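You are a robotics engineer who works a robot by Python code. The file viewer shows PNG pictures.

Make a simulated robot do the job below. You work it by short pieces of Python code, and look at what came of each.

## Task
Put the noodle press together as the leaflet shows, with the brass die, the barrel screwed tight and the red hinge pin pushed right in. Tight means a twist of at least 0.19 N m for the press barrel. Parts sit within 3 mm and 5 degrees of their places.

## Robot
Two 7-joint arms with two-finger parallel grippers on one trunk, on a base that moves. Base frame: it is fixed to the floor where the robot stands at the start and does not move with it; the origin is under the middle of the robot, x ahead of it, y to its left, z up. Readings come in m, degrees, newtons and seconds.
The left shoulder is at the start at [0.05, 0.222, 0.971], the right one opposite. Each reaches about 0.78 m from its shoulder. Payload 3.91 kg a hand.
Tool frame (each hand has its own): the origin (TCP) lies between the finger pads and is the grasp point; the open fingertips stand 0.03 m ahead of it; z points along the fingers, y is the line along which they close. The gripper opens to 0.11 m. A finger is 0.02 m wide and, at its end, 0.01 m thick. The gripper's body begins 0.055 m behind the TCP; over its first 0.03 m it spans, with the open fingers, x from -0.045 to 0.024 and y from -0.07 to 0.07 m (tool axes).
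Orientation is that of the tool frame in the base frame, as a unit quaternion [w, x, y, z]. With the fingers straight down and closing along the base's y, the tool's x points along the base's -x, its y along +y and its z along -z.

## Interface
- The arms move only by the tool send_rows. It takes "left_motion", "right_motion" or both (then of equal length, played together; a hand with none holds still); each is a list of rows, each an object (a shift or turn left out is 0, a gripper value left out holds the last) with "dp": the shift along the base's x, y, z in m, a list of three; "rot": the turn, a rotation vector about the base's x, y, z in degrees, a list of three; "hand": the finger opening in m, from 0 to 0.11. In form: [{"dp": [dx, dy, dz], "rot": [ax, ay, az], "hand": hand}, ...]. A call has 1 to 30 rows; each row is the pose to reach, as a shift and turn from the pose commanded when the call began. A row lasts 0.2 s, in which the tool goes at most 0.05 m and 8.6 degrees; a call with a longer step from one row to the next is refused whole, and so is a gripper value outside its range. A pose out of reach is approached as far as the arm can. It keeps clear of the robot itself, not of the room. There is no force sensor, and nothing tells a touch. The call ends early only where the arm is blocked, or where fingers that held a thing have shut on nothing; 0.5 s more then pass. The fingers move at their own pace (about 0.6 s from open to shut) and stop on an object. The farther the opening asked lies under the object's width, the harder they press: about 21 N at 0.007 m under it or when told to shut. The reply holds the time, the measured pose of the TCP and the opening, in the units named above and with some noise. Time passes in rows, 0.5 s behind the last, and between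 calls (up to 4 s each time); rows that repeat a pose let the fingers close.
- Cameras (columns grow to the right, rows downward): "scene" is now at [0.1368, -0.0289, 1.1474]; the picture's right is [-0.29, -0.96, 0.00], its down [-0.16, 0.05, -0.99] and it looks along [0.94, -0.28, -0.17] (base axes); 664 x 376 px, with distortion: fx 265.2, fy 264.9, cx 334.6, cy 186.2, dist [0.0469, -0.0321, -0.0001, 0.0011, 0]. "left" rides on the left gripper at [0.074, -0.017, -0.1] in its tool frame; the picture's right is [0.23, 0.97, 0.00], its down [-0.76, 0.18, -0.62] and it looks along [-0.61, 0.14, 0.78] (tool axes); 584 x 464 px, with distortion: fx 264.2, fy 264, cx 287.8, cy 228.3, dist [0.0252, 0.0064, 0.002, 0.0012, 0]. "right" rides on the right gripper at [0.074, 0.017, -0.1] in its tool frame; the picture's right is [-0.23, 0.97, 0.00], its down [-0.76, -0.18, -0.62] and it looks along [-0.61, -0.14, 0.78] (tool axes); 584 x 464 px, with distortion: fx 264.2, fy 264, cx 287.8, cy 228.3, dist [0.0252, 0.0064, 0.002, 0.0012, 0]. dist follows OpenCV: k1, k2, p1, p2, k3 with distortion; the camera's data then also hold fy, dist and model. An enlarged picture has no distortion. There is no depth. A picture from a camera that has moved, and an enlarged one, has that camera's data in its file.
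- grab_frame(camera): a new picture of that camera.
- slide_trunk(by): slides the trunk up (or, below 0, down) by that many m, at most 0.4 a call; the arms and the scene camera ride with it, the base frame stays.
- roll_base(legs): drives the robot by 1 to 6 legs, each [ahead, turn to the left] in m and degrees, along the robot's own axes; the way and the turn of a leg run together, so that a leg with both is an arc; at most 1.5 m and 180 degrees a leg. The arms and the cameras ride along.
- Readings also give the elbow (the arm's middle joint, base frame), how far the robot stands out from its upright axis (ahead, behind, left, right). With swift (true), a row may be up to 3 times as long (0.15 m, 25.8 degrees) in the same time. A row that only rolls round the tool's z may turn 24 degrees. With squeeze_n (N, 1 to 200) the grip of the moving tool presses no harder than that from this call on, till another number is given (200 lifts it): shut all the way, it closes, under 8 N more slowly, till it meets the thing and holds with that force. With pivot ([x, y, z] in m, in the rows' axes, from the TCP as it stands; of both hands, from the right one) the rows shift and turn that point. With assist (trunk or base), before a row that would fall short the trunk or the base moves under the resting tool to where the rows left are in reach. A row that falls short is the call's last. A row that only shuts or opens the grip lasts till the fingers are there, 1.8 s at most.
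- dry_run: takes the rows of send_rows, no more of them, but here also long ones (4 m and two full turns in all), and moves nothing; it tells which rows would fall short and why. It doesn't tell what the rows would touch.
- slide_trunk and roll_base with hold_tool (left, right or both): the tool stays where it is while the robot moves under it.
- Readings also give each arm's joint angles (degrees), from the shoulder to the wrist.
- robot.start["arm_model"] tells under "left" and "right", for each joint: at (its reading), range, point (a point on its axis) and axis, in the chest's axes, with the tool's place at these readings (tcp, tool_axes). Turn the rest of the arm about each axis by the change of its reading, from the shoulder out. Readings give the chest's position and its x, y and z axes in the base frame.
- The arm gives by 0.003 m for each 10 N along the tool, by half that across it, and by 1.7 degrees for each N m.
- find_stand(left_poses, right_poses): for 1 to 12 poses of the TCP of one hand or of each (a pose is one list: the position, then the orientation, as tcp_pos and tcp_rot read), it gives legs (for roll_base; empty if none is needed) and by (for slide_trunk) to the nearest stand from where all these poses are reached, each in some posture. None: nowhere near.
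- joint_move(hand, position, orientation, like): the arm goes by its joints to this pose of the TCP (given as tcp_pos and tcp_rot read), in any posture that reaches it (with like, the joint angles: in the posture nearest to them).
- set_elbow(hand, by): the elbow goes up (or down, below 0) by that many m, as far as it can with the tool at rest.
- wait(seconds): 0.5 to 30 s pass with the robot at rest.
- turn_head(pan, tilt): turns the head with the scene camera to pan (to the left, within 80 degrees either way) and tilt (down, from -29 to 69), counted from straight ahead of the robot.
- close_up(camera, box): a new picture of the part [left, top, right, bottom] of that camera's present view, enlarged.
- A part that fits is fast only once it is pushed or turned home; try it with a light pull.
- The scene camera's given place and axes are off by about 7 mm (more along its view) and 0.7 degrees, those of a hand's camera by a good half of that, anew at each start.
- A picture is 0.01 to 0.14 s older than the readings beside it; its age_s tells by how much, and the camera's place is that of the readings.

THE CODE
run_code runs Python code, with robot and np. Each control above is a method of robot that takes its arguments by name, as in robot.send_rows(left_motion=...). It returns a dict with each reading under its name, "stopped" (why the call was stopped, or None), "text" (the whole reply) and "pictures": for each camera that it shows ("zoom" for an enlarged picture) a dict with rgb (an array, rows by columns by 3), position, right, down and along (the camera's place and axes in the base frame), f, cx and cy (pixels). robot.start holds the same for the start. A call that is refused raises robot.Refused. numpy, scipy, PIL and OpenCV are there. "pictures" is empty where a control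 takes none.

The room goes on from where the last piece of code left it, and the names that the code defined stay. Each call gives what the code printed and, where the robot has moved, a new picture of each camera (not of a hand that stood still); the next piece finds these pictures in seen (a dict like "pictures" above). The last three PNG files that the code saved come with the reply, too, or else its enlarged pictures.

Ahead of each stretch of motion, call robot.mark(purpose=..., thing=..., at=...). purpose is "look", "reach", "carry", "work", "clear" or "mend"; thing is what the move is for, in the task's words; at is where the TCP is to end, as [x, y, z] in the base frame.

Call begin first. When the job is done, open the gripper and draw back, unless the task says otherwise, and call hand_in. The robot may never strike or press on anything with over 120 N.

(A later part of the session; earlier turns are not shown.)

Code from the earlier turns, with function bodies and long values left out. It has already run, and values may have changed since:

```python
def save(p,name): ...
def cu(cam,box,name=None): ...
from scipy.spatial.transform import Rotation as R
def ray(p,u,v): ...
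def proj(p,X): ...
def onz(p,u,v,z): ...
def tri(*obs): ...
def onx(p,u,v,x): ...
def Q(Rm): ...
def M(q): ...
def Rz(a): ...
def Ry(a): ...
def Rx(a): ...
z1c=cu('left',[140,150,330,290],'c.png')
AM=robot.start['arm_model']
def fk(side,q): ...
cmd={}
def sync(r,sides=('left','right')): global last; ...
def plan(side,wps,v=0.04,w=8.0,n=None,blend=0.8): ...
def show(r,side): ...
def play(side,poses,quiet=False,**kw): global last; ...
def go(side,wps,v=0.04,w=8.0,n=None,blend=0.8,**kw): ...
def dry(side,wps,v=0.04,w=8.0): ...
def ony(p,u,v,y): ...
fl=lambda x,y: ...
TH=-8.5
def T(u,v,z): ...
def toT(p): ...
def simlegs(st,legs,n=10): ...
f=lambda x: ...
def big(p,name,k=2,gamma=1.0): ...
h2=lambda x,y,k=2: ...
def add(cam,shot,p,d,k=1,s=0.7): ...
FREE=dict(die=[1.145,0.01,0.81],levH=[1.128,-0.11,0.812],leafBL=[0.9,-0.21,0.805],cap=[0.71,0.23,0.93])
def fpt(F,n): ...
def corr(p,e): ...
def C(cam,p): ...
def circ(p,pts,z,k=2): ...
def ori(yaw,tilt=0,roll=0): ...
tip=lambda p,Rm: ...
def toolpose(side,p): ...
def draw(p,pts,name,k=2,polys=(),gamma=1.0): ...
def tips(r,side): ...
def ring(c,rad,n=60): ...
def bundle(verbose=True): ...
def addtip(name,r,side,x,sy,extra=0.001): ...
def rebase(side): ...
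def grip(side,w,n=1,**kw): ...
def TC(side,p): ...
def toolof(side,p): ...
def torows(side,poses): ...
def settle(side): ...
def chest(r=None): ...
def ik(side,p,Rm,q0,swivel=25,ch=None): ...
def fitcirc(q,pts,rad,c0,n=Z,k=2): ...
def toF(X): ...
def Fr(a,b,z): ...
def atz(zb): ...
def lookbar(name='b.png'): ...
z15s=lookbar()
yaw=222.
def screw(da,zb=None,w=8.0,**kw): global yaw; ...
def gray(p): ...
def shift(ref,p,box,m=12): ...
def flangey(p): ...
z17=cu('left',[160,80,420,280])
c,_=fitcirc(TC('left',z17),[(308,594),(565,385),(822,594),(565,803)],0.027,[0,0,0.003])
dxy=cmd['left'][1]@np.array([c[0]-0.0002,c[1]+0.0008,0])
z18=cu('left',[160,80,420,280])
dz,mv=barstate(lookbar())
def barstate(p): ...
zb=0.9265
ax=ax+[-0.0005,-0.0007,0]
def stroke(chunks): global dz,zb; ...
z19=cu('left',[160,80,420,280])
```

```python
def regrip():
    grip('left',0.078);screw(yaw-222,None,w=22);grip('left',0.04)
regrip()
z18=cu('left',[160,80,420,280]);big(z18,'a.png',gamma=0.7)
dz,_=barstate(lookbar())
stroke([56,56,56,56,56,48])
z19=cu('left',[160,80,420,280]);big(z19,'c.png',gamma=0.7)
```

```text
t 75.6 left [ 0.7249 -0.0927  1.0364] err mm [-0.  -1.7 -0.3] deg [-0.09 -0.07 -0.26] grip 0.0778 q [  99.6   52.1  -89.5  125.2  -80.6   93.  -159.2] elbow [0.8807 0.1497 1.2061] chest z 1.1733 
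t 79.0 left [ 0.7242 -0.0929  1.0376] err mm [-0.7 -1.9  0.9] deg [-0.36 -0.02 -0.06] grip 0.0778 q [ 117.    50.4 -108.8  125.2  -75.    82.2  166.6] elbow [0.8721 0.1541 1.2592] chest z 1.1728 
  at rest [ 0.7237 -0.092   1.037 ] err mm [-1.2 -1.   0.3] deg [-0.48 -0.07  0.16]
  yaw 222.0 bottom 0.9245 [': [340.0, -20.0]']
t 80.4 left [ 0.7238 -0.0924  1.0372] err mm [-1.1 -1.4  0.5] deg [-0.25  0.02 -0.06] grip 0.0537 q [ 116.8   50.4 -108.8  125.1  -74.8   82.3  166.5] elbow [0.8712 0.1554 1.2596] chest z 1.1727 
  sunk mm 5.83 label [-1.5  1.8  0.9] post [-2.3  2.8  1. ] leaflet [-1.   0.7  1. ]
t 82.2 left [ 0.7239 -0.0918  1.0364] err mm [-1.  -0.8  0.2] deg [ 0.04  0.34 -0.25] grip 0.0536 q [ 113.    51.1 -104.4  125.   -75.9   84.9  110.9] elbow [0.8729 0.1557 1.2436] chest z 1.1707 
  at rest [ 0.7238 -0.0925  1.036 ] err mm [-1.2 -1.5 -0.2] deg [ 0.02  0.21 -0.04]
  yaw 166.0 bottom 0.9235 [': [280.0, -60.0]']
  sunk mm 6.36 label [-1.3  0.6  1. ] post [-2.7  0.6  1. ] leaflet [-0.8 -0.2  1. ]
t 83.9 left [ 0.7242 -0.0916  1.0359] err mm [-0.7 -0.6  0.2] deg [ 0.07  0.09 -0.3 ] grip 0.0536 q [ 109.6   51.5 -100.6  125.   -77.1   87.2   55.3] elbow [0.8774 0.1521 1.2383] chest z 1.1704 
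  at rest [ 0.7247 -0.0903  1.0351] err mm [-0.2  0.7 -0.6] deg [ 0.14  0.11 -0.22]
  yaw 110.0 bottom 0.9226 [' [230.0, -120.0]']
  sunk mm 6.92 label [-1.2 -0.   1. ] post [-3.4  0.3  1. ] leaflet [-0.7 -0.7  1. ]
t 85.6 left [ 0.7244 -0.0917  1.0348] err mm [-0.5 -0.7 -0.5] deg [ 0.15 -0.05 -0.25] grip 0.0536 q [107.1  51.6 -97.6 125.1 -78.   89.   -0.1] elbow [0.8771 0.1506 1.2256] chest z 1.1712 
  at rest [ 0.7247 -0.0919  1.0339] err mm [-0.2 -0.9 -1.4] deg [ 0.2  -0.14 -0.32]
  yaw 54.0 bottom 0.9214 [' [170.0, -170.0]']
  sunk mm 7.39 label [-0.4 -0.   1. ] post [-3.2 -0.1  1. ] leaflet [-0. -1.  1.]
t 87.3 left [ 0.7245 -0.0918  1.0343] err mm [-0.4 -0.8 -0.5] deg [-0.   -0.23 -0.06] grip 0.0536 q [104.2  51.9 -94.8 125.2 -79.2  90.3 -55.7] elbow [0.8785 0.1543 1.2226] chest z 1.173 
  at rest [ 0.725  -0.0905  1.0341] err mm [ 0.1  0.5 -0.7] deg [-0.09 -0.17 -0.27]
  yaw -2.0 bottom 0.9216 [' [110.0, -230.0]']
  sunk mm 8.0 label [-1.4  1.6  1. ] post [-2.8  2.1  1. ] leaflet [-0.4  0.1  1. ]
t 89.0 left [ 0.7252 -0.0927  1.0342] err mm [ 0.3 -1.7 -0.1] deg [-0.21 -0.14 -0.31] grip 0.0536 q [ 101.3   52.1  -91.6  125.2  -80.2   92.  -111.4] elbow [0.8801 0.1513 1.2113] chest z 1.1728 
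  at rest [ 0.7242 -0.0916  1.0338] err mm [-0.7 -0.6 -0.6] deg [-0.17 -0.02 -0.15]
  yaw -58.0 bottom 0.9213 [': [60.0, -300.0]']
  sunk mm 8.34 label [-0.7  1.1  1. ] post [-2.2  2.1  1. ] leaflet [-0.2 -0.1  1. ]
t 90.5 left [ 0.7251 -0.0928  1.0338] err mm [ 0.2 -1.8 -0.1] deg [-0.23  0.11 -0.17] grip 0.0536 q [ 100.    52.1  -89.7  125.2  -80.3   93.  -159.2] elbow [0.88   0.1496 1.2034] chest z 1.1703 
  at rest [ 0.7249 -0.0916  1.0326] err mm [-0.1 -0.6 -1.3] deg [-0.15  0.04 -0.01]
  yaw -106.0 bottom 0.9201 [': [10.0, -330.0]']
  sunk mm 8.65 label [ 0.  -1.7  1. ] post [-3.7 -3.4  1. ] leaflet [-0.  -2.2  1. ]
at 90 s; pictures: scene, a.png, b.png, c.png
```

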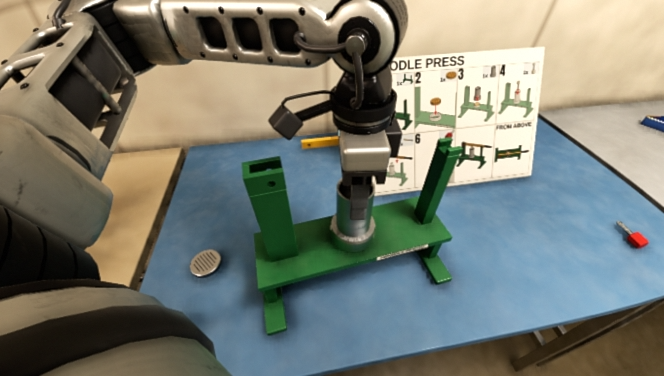

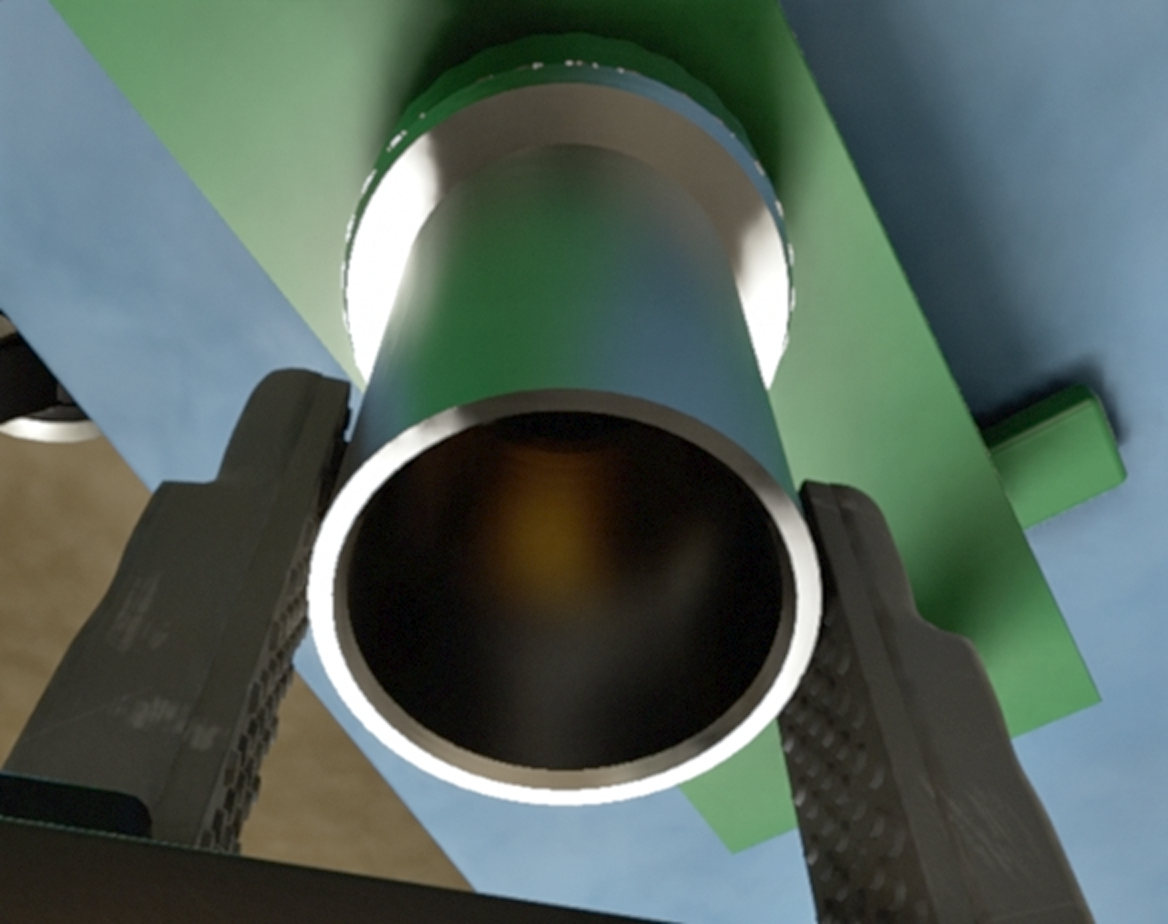

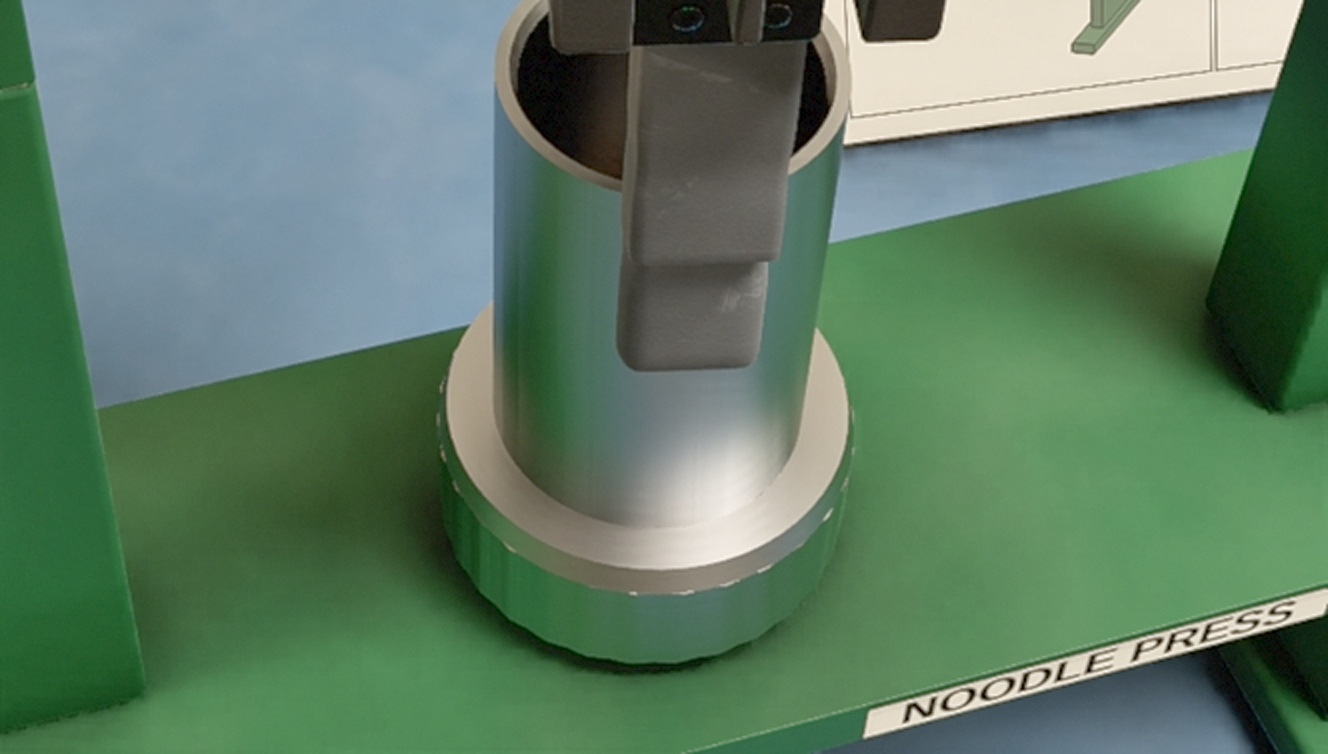

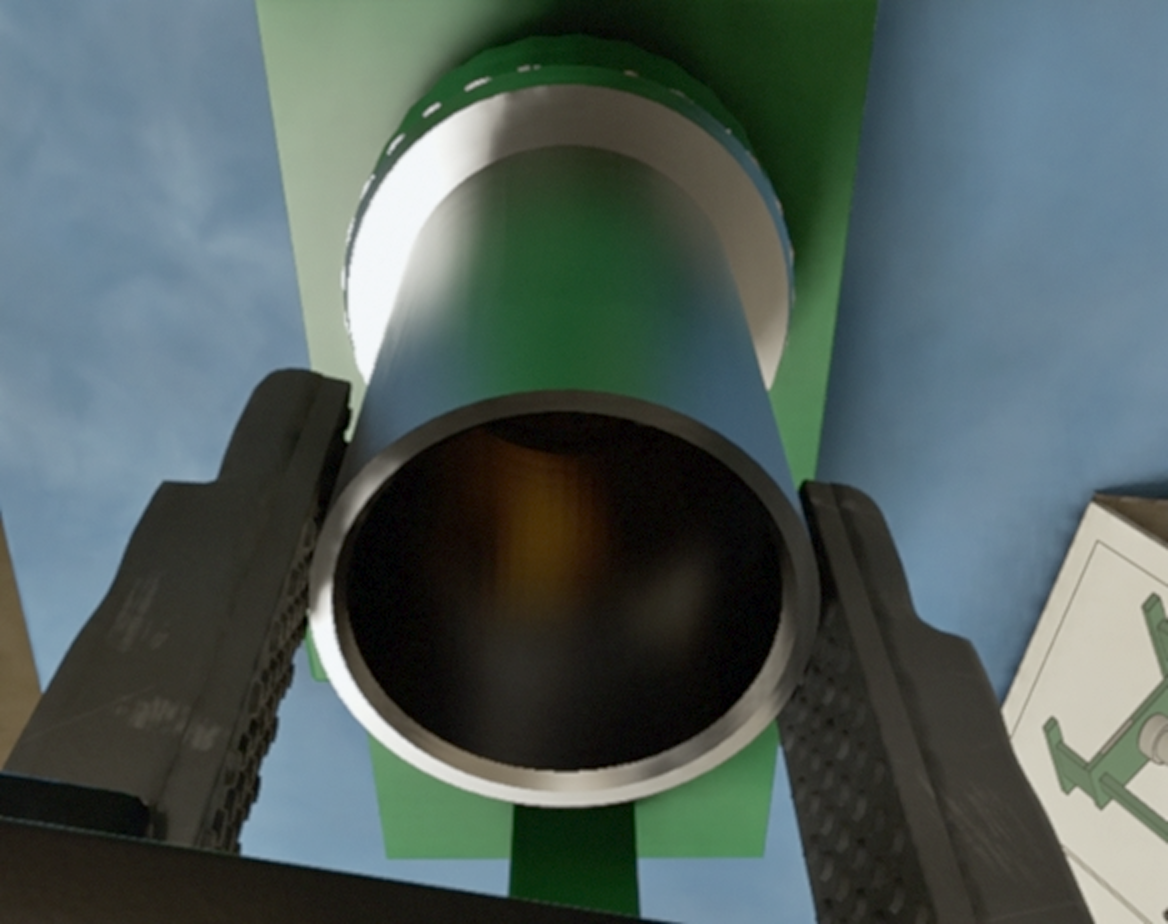

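```python
regrip()
z18=cu('left',[160,80,420,280]);big(z18,'a.png',gamma=0.7)
dz,_=barstate(lookbar())
def stroke(chunks):
    global zb,dz
    for da in chunks:
        zb-=0.003*da/360
        b,e=screw(da,zb);d0=dz;dz,mv=barstate(lookbar())
        if e>0.2 or mv>5 or dz-d0<0.0: print('halt');break
stroke([40]*8)
z19=cu('left',[160,80,420,280]);big(z19,'c.png',gamma=0.7)
```

```text
t 91.0 left [ 0.7244 -0.0929  1.0323] err mm [-0.5 -1.9 -1.6] deg [-0.09 -0.07 -0.26] grip 0.0775 q [  99.9   52.1  -89.8  125.2  -80.5   92.9 -159.2] elbow [0.8817 0.1493 1.2049] chest z 1.1703 
t 94.7 left [ 0.7249 -0.0924  1.0327] err mm [-0.  -1.4 -1.2] deg [-0.47 -0.06 -0.06] grip 0.0775 q [ 116.    50.8 -108.3  125.5  -75.7   82.3  166.7] elbow [0.8728 0.1571 1.2557] chest z 1.1717 
  at rest [ 0.724  -0.0914  1.0325] err mm [-0.9 -0.4 -1.4] deg [-0.36  0.04 -0.05]
  yaw 222.0 bottom 0.92 [': [340.0, -20.0]']
t 96.0 left [ 0.7248 -0.0924  1.0328] err mm [-0.1 -1.4 -1.1] deg [-0.4   0.09  0.09] grip 0.0535 q [ 116.    50.8 -108.3  125.4  -75.6   82.3  166.7] elbow [0.8728 0.1571 1.2557] chest z 1.1717 
  sunk mm 8.79 label [-0.9  1.   1. ] post [-3.  1.  1.] leaflet [-0.3 -0.3  1. ]
t 97.4 left [ 0.7249 -0.0927  1.0324] err mm [-0.  -1.7 -1.2] deg [-0.12  0.34 -0.4 ] grip 0.0535 q [ 114.3   51.  -106.5  125.1  -75.8   83.5  126.5] elbow [0.8722 0.1556 1.2472] chest z 1.1712 
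  at rest [ 0.7236 -0.0905  1.0333] err mm [-1.3  0.5 -0.3] deg [-0.08  0.37 -0.19]
  yaw 182.0 bottom 0.9208 [': [300.0, -60.0]']
  sunk mm 9.06 label [-0.5  0.3  1. ] post [-3.1  0.   1. ] leaflet [-0. -1.  1.]
t 98.7 left [ 0.7248 -0.093   1.0321] err mm [-0.1 -2.  -1.2] deg [0.11 0.33 0.19] grip 0.0535 q [ 110.9   51.3 -102.6  125.   -76.9   85.8   87.5] elbow [0.8754 0.1521 1.2396] chest z 1.1712 
  at rest [ 0.7235 -0.092   1.0325] err mm [-1.4 -1.  -0.8] deg [0.07 0.23 0.17]
  yaw 142.0 bottom 0.92 [' [260.0, -100.0]']
  sunk mm 9.39 label [-0.6  0.2  1. ] post [-3.2  0.1  1. ] leaflet [-0.1 -1.   1. ]
t 100.2 left [ 0.7245 -0.093   1.0322] err mm [-0.4 -2.  -0.7] deg [0.07 0.09 0.5 ] grip 0.0533 q [ 108.7   51.5 -100.2  125.1  -77.8   87.2   48.2] elbow [0.8788 0.1503 1.2315] chest z 1.1714 
  at rest [ 0.7247 -0.0923  1.0318] err mm [-0.2 -1.3 -1.1] deg [0.11 0.01 0.37]
  yaw 102.0 bottom 0.9193 [' [220.0, -140.0]']
  sunk mm 9.69 label [-0.9  0.2  1. ] post [-3.9  0.2  1. ] leaflet [-0.4 -0.9  1. ]
halt
at 100 s; pictures: scene, left, a.png, b.png, c.png
```

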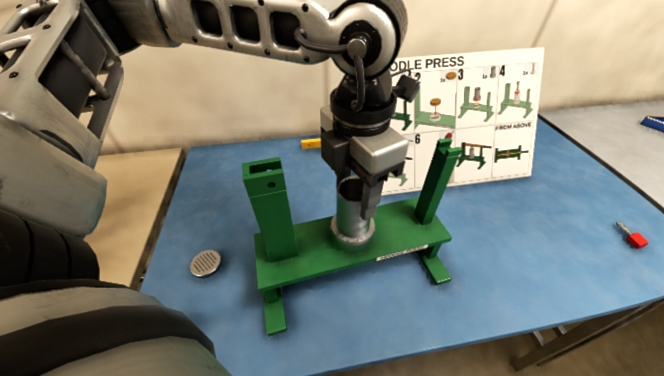

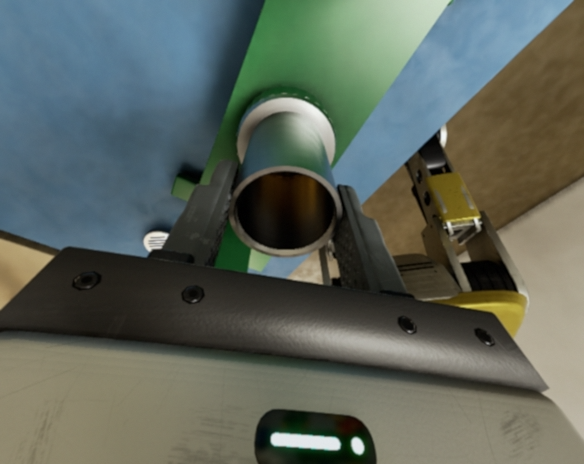

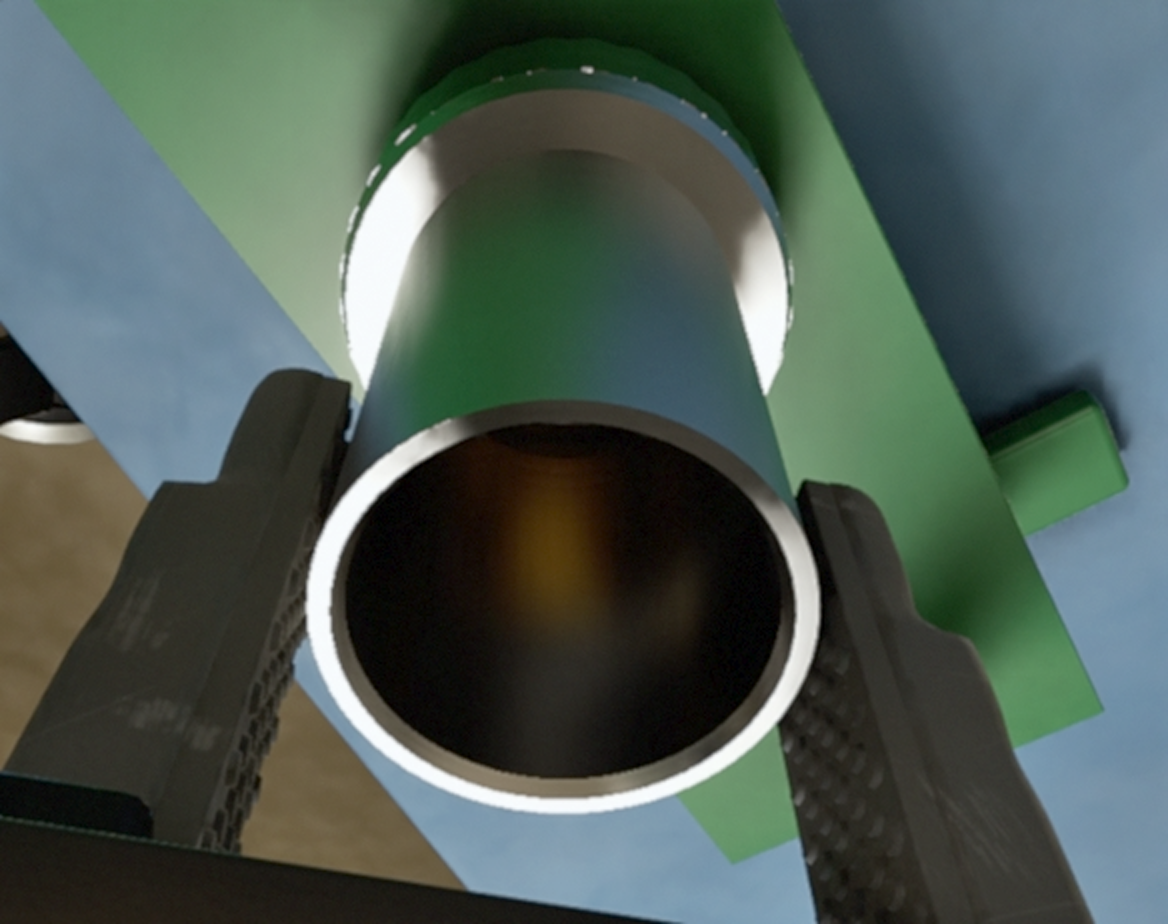

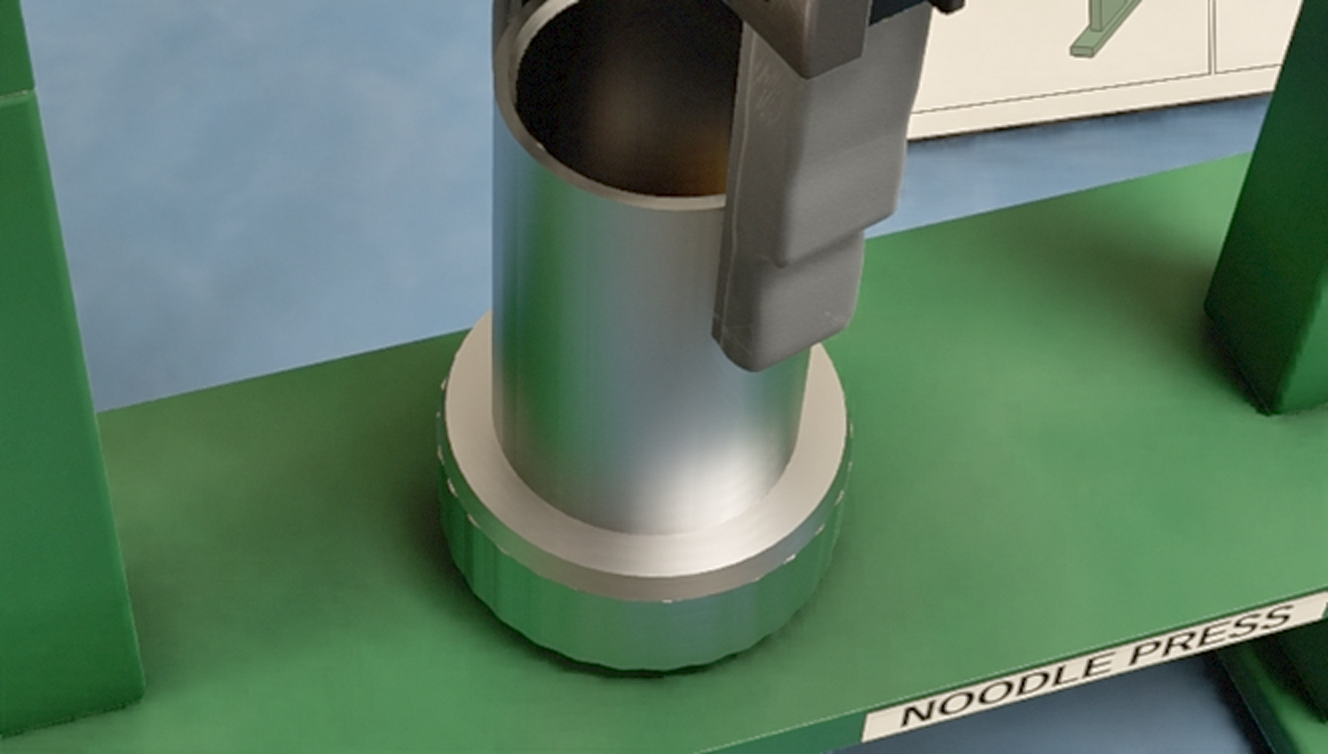

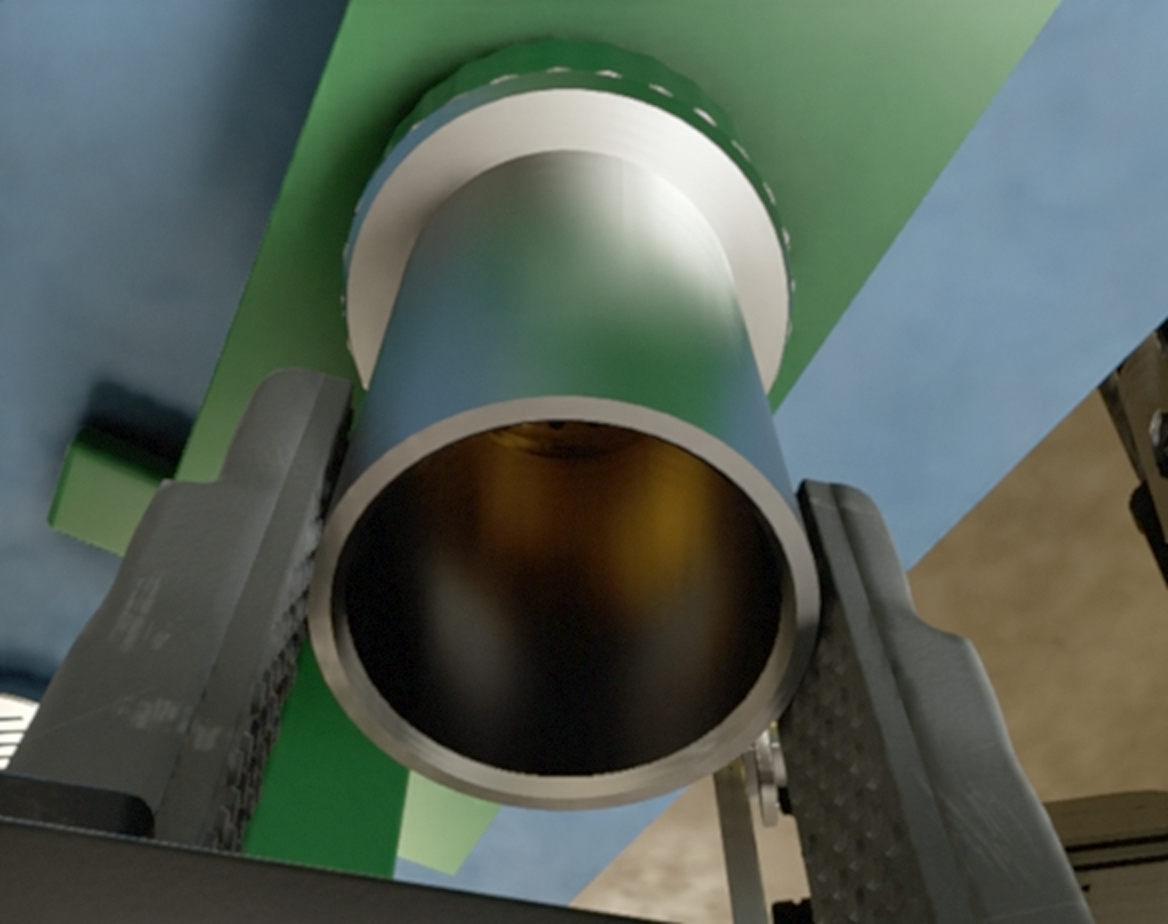

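```python
za=cu('left',[235,75,340,150]);big(za,'a.png',gamma=0.6)
stroke([14])
zc=cu('left',[235,75,340,150]);big(zc,'c.png',gamma=0.6)
```

```text
t 100.9 left [ 0.7244 -0.0931  1.032 ] err mm [-0.5 -2.1 -0.8] deg [ 0.16 -0.   -0.11] grip 0.0539 q [108.4  51.5 -99.8 125.1 -78.   87.4  33.9] elbow [0.8752 0.1557 1.2328] chest z 1.1716 
  at rest [ 0.7232 -0.0907  1.0328] err mm [-1.8  0.3  0. ] deg [ 0.18 -0.05  0.02]
  yaw 88.0 bottom 0.9203 [' [200.0, -140.0]']
  sunk mm 9.59 label [-0.8  1.   1. ] post [-2.7  0.7  1. ] leaflet [-0.2 -0.4  1. ]
halt
at 101 s; pictures: scene, left, a.png, b.png, c.png
```

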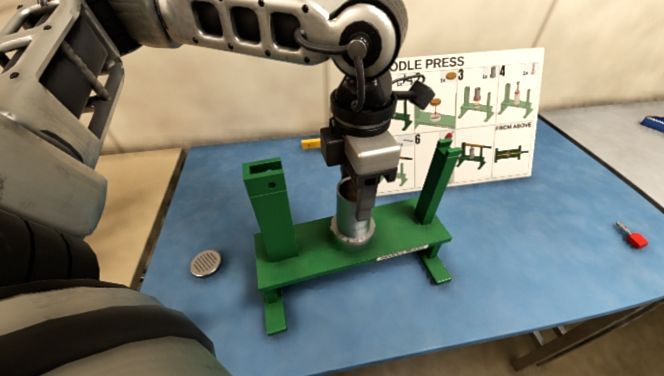

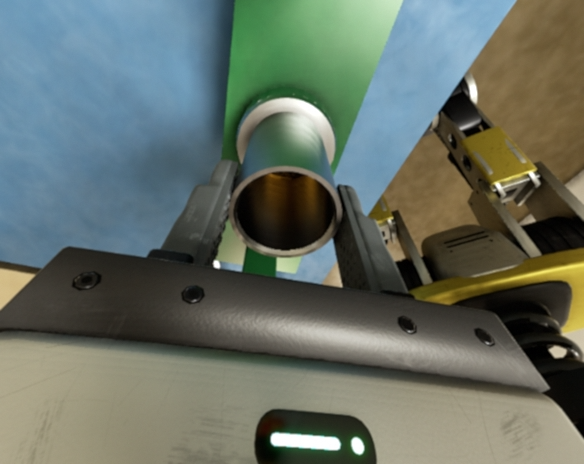

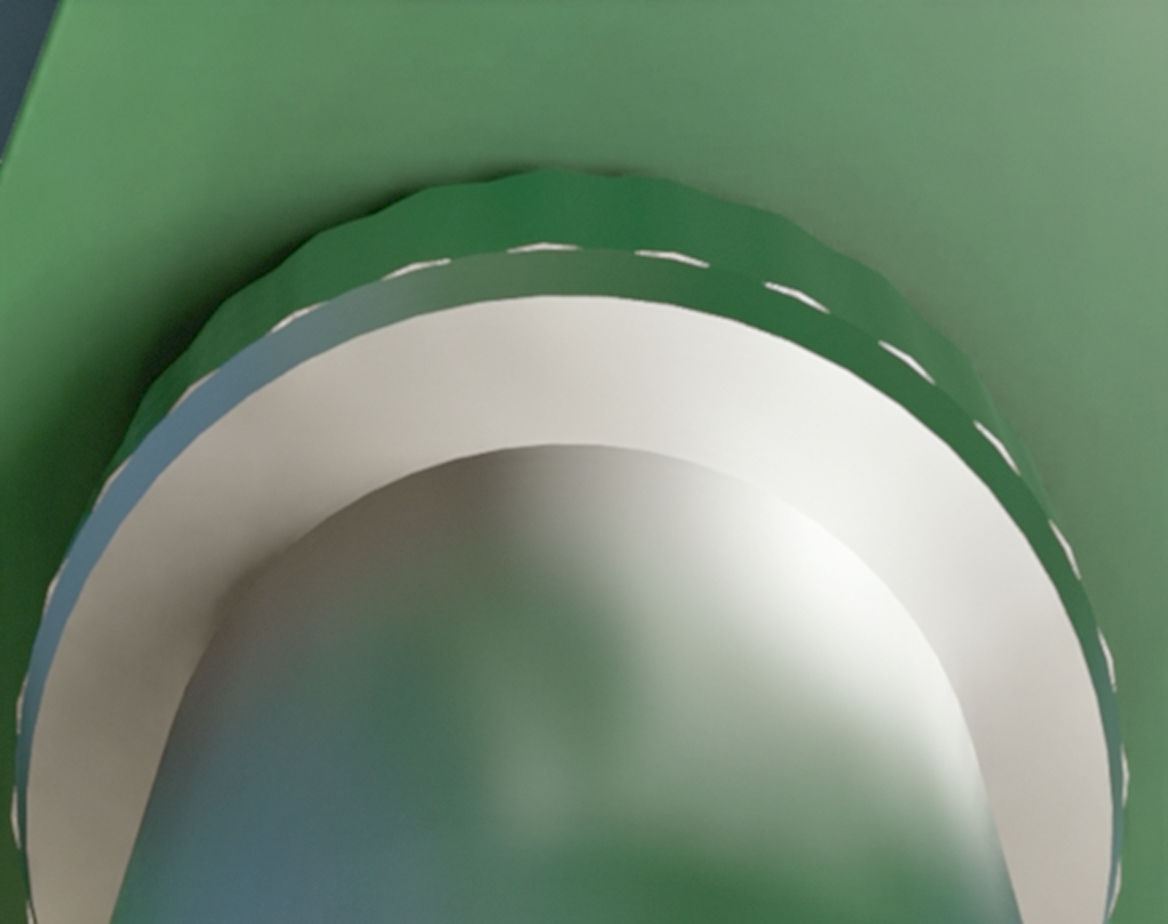

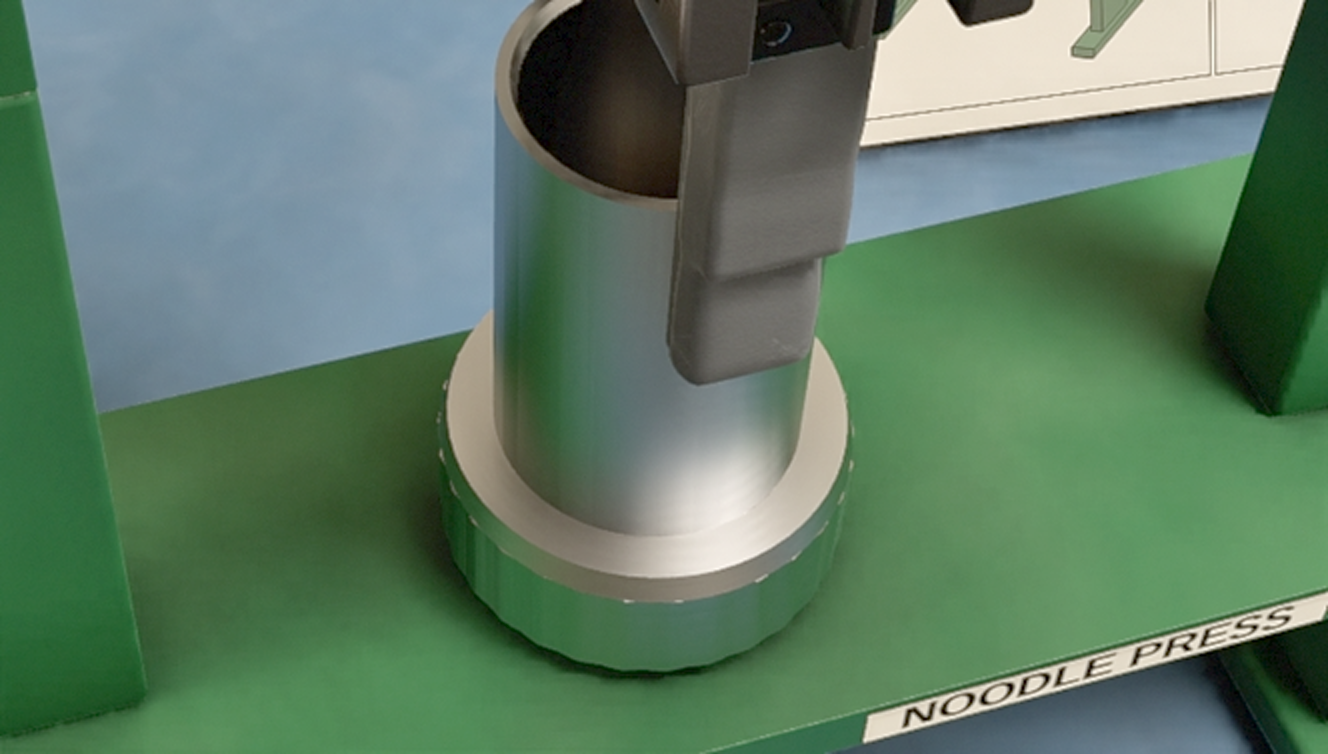

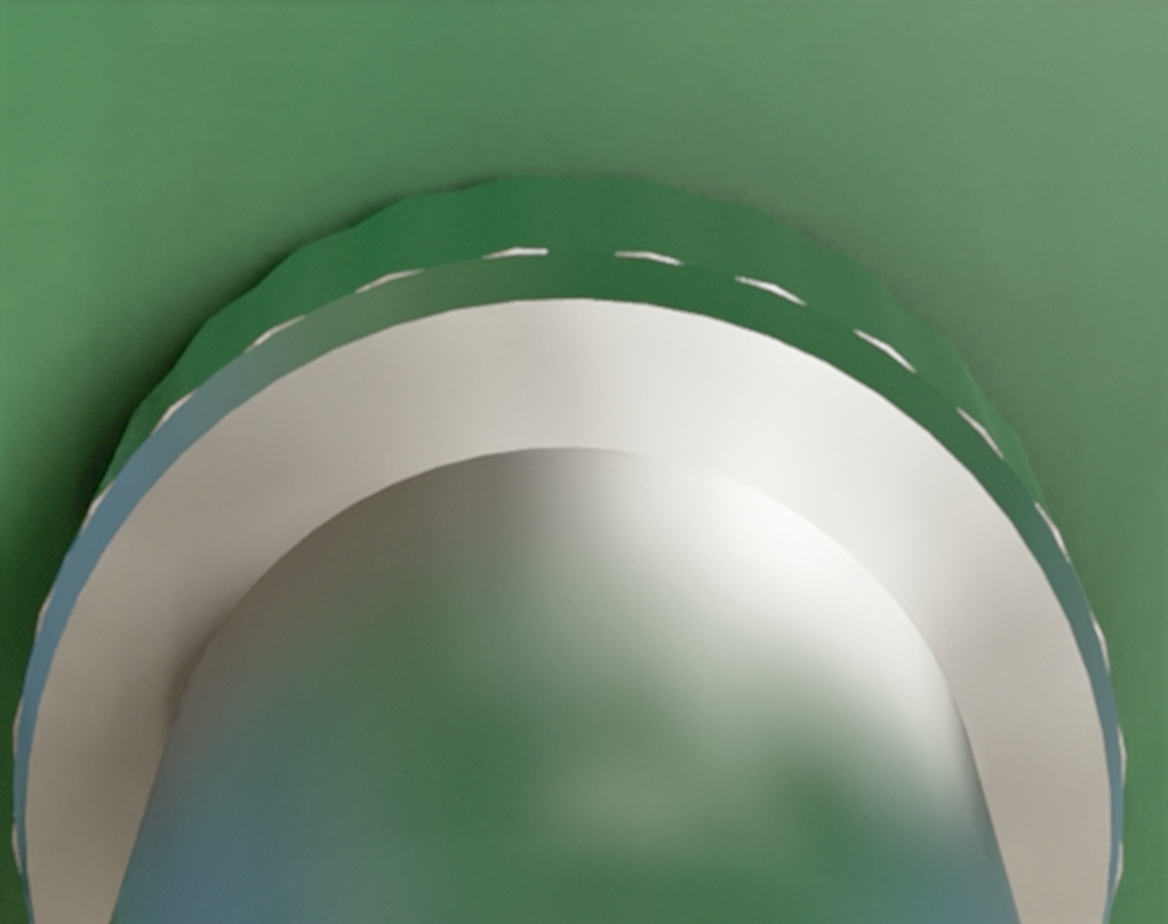

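```python
def angs(p,pts,cen):
    q=TC('left',p);c,_=circ(q,cen,0.084)
    X=np.array([onz(q,*h2(x,y),0.089)[:2] for x,y in pts])-c[:2]
    return np.degrees(np.arctan2(X[:,1],X[:,0])).round(1),np.linalg.norm(X,axis=1)
a1=angs(za,[(417,268),(544,247),(672,258),(797,296),(907,362),(997,447),(1065,548)],[(27,800),(150,505),(570,295),(1000,515),(1114,800)])
a2=angs(zc,[(390,279),(516,251),(648,257),(770,289),(885,350),(980,433),(1052,532)],[(26,800),(150,507),(570,298),(1000,519),(1113,800)])
print(a1,a2,a1[0]-a2[0],np.diff(a1[0]))
print(R.from_matrix(toolof('left',za)[1]@toolof('left',zc)[1].T).as_rotvec(degrees=True))
```

```text
(array([-27.2, -15.4,  -3.7,   8.3,  20.2,  32. ,  43.9]), array([0.0369, 0.037 , 0.0368, 0.0368, 0.0367, 0.0367, 0.0366])) (array([-29.7, -17.9,  -5.9,   5.7,  17.8,  29.7,  41.7]), array([0.0369, 0.037 , 0.0369, 0.0368, 0.0368, 0.0367, 0.0366])) [2.5 2.5 2.2 2.6 2.4 2.3 2.2] [11.8 11.7 12.  11.9 11.8 11.9]
[-0.0693  0.0197 14.3507]
at 101 s; pictures: none, as the robot has not moved
```

```python
b,e=screw(8,None,w=2,squeeze_n=200);barstate(lookbar())
zd_=cu('left',[235,75,340,150]);big(zd_,'c.png',gamma=0.6)
```

```text
t 102.0 left [ 0.7243 -0.0929  1.032 ] err mm [-0.6 -1.9 -0.8] deg [ 0.31 -0.19  0.99] grip 0.053 q [107.8  51.5 -99.2 125.1 -78.1  87.9  27. ] elbow [0.8778 0.1506 1.2301] chest z 1.1716 
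  at rest [ 0.7245 -0.0916  1.0325] err mm [-0.4 -0.6 -0.3] deg [ 0.25 -0.04  1.02]
  yaw 80.0 bottom 0.92 [' [200.0, -150.0]']
  sunk mm 9.57 label [-1.   0.8  1. ] post [-2.9  0.8  1. ] leaflet [-0.2 -0.4  1. ]
at 102 s; pictures: scene, left, b.png, c.png
```

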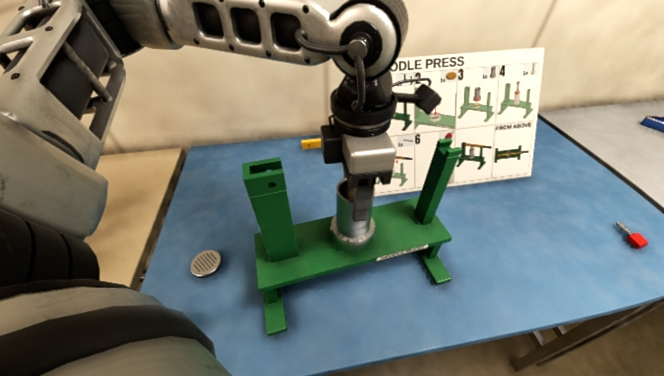

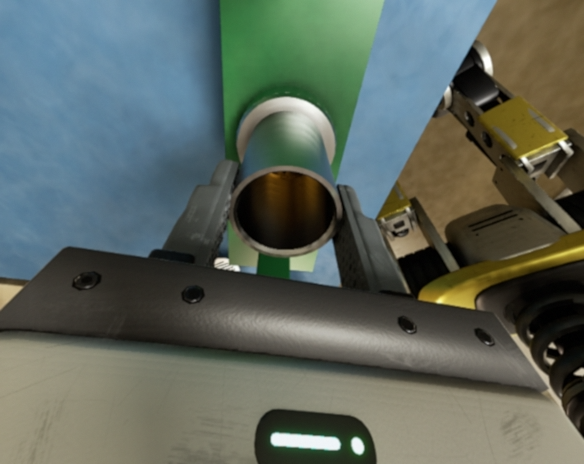

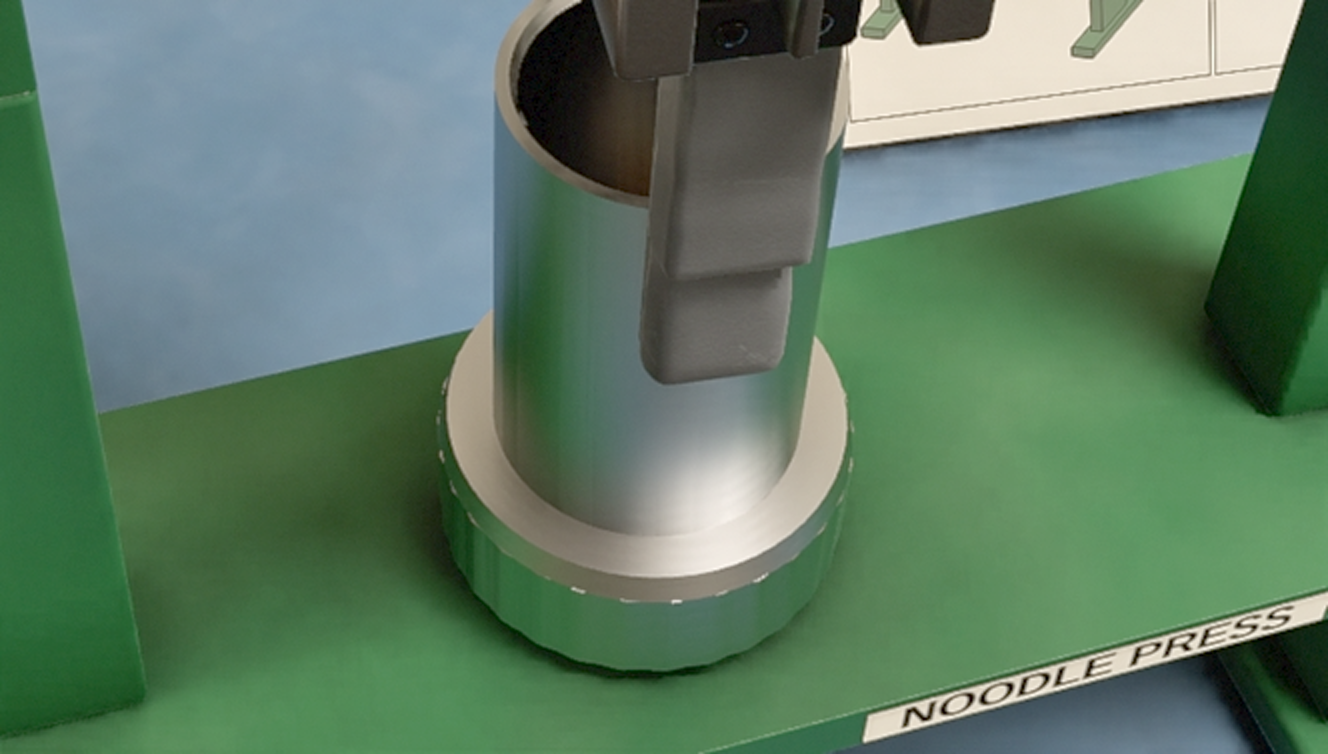

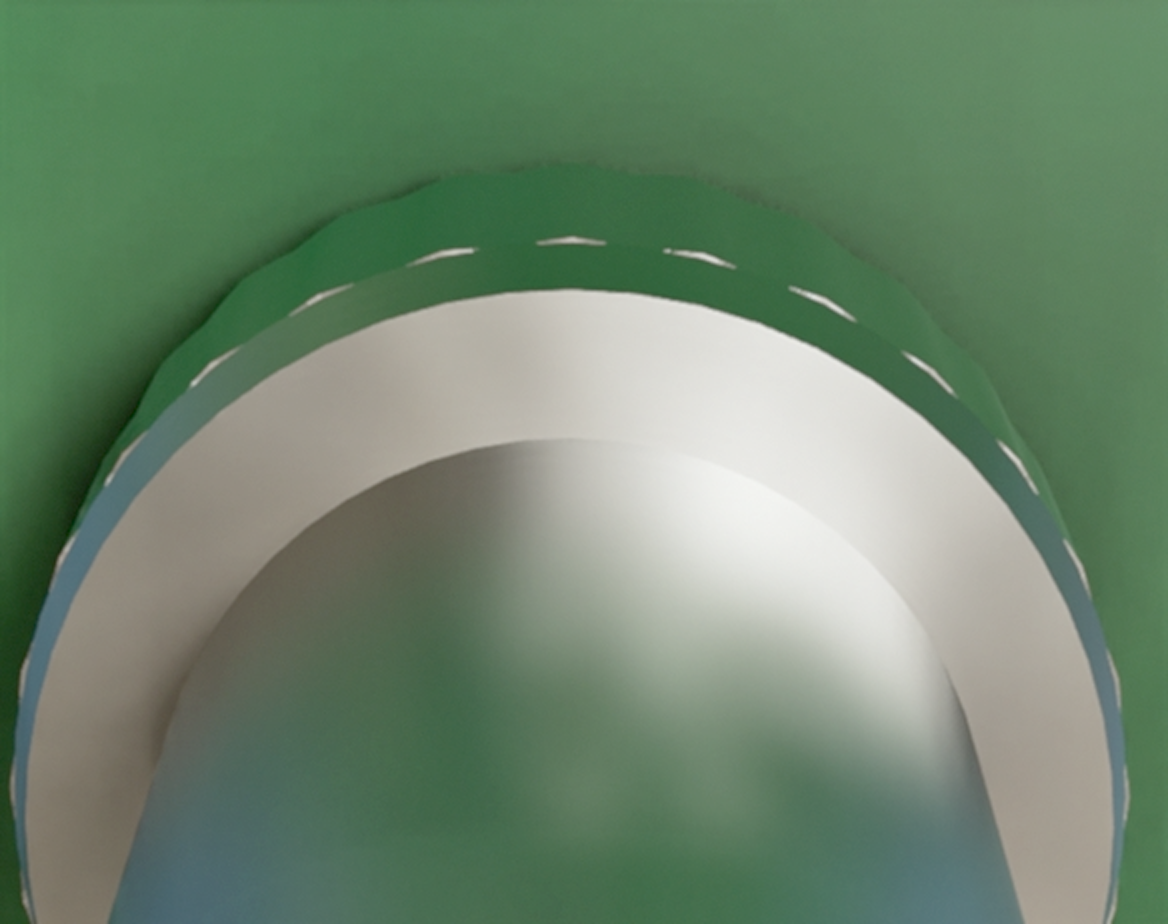

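```python
cap=FREE['cap'].copy()
qs=C('left',z1c);print('cap',circ(qs,[(496,224),(511,210),(527,224),(511,238)],cap[2],k=1))
def segd(a,b,P):
    t=np.clip(((P-a)@(b-a))/((b-a)@(b-a)),0,1);return np.linalg.norm(a+t[:,None]*(b-a)-P,axis=1).min()
post=np.array([Fr(a,b,1.095) for a in(-.014,0,.014) for b in np.linspace(.094,.138,5)]+[Fr(0,0,1.062),Fr(0,-.123,1.077)])
leaf=np.array([T(0.897+t*0.132,-0.066-s,0.82+t*0.271) for t in np.linspace(0,1,15) for s in np.linspace(0,.2,8)])
def stand(u,v,ph,z): return T(u,v,z),Rz(TH+ph)
lim=np.array(AM['left']['range'])
for z in(1.171,1.235):
  for tau in(25,35):
    for ps in (0,23):
      Rm=ori(ps,-tau);p=cap-[0,0,0.009]-0.015*Rm[:,2]
      for sw in (30,60):
        q,e,pts=ik('left',p,Rm,[150,90,-120,130,-60,50,-110],sw,stand(.361,.1385,-45.2,z));print(z,tau,ps,sw,q.round(0),e,pts[3].round(2))
print('lever')
for (u,v,ph,z) in[(.361,.1385,-75,1.235),(.37,.05,-75,1.171),(.37,.05,-75,1.21),(.37,.0,-75,1.171),(.37,.0,-75,1.2),(.361,.1385,-55,1.2)]:
  for al,be in((30,8),(40,8),(35,15)):
    Rm=Rz(TH)@Ry(-be)@ori(-90,al);p=T(1.122,-0.11,0.832)-0.015*Rm[:,2]
    q,e,pts=ik('left',p,Rm,[90,60,-116,40,-70,60,130],25,stand(u,v,ph,z))
    print((u,v,ph,z),al,be,q.round(0),e,'post',round(segd(pts[1],pts[3],post),3),'leaf',round(segd(pts[3],pts[5],leaf),3),round(segd(pts[5],p,leaf),3))
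```

```text
cap (array([0.6998, 0.2255, 0.0138]), np.float64(0.0008))
1.171 25 0 30 [  58.  134.  -91.  145.  -73.   70. -124.] 0.0 [0.68 0.44 1.27]
1.171 25 0 60 [  18.  138.  -73.  145.  -57.   43. -138.] 0.0 [0.72 0.35 1.37]
1.171 25 23 30 [  62.  141.  -97.  144.  -70.   65. -113.] 0.0 [0.63 0.45 1.27]
1.171 25 23 60 [  26.  141.  -85.  144.  -51.   40. -131.] 0.0 [0.69 0.37 1.37]
1.171 35 0 30 [  58.  128.  -92.  138.  -65.   75. -128.] 0.0 [0.7  0.44 1.26]
1.171 35 0 60 [  15.  132.  -71.  138.  -47.   52. -145.] 0.0 [0.75 0.35 1.35]
1.171 35 23 30 [  64.  137. -100.  137.  -61.   70. -120.] 0.0 [0.65 0.45 1.26]
1.171 35 23 60 [  26.  136.  -85.  137.  -40.   48. -141.] 0.0 [0.71 0.37 1.35]
1.235 25 0 30 [  68.  125. -111.  140.  -88.   65. -119.] 0.0 [0.71 0.44 1.29]
1.235 25 0 60 [  17.  122.  -79.  140.  -75.   37. -125.] 0.0 [0.78 0.36 1.37]
1.235 25 23 30 [  72.  133. -116.  139.  -84.   60. -109.] 0.0 [0.66 0.46 1.29]
1.235 25 23 60 [  29.  126.  -94.  139.  -68.   33. -118.] 0.0 [0.74 0.39 1.37]
1.235 35 0 30 [  69.  120. -112.  132.  -76.   71. -126.] 0.0 [0.73 0.43 1.27]
1.235 35 0 60 [  12.  118.  -74.  132.  -58.   45. -138.] 0.0 [0.79 0.35 1.36]
1.235 35 23 30 [  74.  130. -118.  131.  -72.   65. -118.] 0.0 [0.68 0.46 1.27]
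1.235 35 23 60 [  30.  122.  -95.  131.  -50.   41. -135.] 0.0 [0.76 0.39 1.36]
lever
(0.361, 0.1385, -75, 1.235) 30 8 [ 47.  65. -79.  27. -39.  43.  99.] 0.0 post 0.086 leaf 0.093 0.114
(0.361, 0.1385, -75, 1.235) 40 8 [ 40.  63. -73.  23. -22.  45.  82.] 0.0 post 0.076 leaf 0.119 0.14
(0.361, 0.1385, -75, 1.235) 35 15 [ 37.  70. -70.  40. -36.  30.  94.] 0.0 post 0.09 leaf 0.106 0.114
(0.37, 0.05, -75, 1.171) 30 8 [ 142.   96. -172.   59.  -48.   41.  107.] 0.0 post 0.062 leaf 0.1 0.114
(0.37, 0.05, -75, 1.171) 40 8 [ 141.   99. -172.   56.  -31.   40.   90.] 0.0 post 0.053 leaf 0.127 0.14
(0.37, 0.05, -75, 1.171) 35 15 [ 121.   99. -152.   65.  -45.   30.  100.] 0.0 post 0.059 leaf 0.108 0.114
(0.37, 0.05, -75, 1.21) 30 8 [ 175.  100. -206.   52.  -46.   39.  102.] 0.0 post 0.087 leaf 0.097 0.114
(0.37, 0.05, -75, 1.21) 40 8 [ 168.  103. -200.   48.  -28.   41.   84.] 0.0 post 0.077 leaf 0.123 0.14
(0.37, 0.05, -75, 1.21) 35 15 [-28.  79.  -4.  59. -41.  29.  94.] 0.0 post 0.083 leaf 0.107 0.114
(0.37, 0.0, -75, 1.171) 30 8 [ 112.  101. -142.   61.  -47.   42.  102.] 0.0 post 0.074 leaf 0.095 0.114
(0.37, 0.0, -75, 1.171) 40 8 [ 121.  103. -151.   56.  -30.   44.   85.] 0.0 post 0.064 leaf 0.121 0.14
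(0.37, 0.0, -75, 1.171) 35 15 [ 108.  105. -139.   66.  -42.   33.   93.] 0.0 post 0.066 leaf 0.105 0.114
(0.37, 0.0, -75, 1.2) 30 8 [ 134.  101. -165.   56.  -45.   41.   98.] 0.0 post 0.091 leaf 0.093 0.114
(0.37, 0.0, -75, 1.2) 40 8 [-41.  76.  10.  51. -28.  44.  81.] 0.0 post 0.081 leaf 0.119 0.14
(0.37, 0.0, -75, 1.2) 35 15 [ 124.  105. -156.   62.  -40.   32.   89.] 0.0 post 0.083 leaf 0.104 0.114
(0.361, 0.1385, -55, 1.2) 30 8 [ 68.  33. -94.   8. -48.  49. 102.] 8.7 post 0.043 leaf 0.09 0.103
(0.361, 0.1385, -55, 1.2) 40 8 [ 65.  35. -88.   8. -37.  48.  90.] 7.8 post 0.037 leaf 0.117 0.128
(0.361, 0.1385, -55, 1.2) 35 15 [ 66.  33. -91.   8. -42.  44.  92.] 0.8 post 0.038 leaf 0.1 0.113
at 102 s; pictures: none, as the robot has not moved
```

```python
robot.mark(purpose='clear',thing='press barrel',at=[0.724,-0.091,1.096])
r=grip('left',0.075)
r=robot.slide_trunk(by=0.064);last=r;rebase('left');show(r,'left')
cap=np.array([0.7004,0.225,0.9403])
Rg=ori(8,-30);pg=cap-[0,0,0.009]-0.016*Rg[:,2]
wp=[([0.85,-0.01,1.12],ori(50,-10),0.07),([0.81,0.18,1.07],ori(16,-26),0.065),(pg+[0.012,0.002,0.042],Rg,0.065,0.03)]
d=dry('left',wp+[(pg,None,None)])
```

```text
t 102.5 left [ 0.7243 -0.0929  1.032 ] err mm [-0.6 -1.9 -0.8] deg [ 0.32 -0.03  0.02] grip 0.075 q [107.7  51.4 -99.1 125.1 -78.1  87.9  26.1] elbow [0.8778 0.1506 1.2301] chest z 1.1716 
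t 103.8 left [ 0.7235 -0.092   1.0956] err mm [0. 0. 0.] deg [0. 0. 0.] grip 0.075 q [ 108.6   51.4 -100.1  125.1  -77.8   87.4   25.8] elbow [0.8736 0.1523 1.2947] chest z 1.2347 
every row is in reach
at 104 s; pictures: scene, right, left
```

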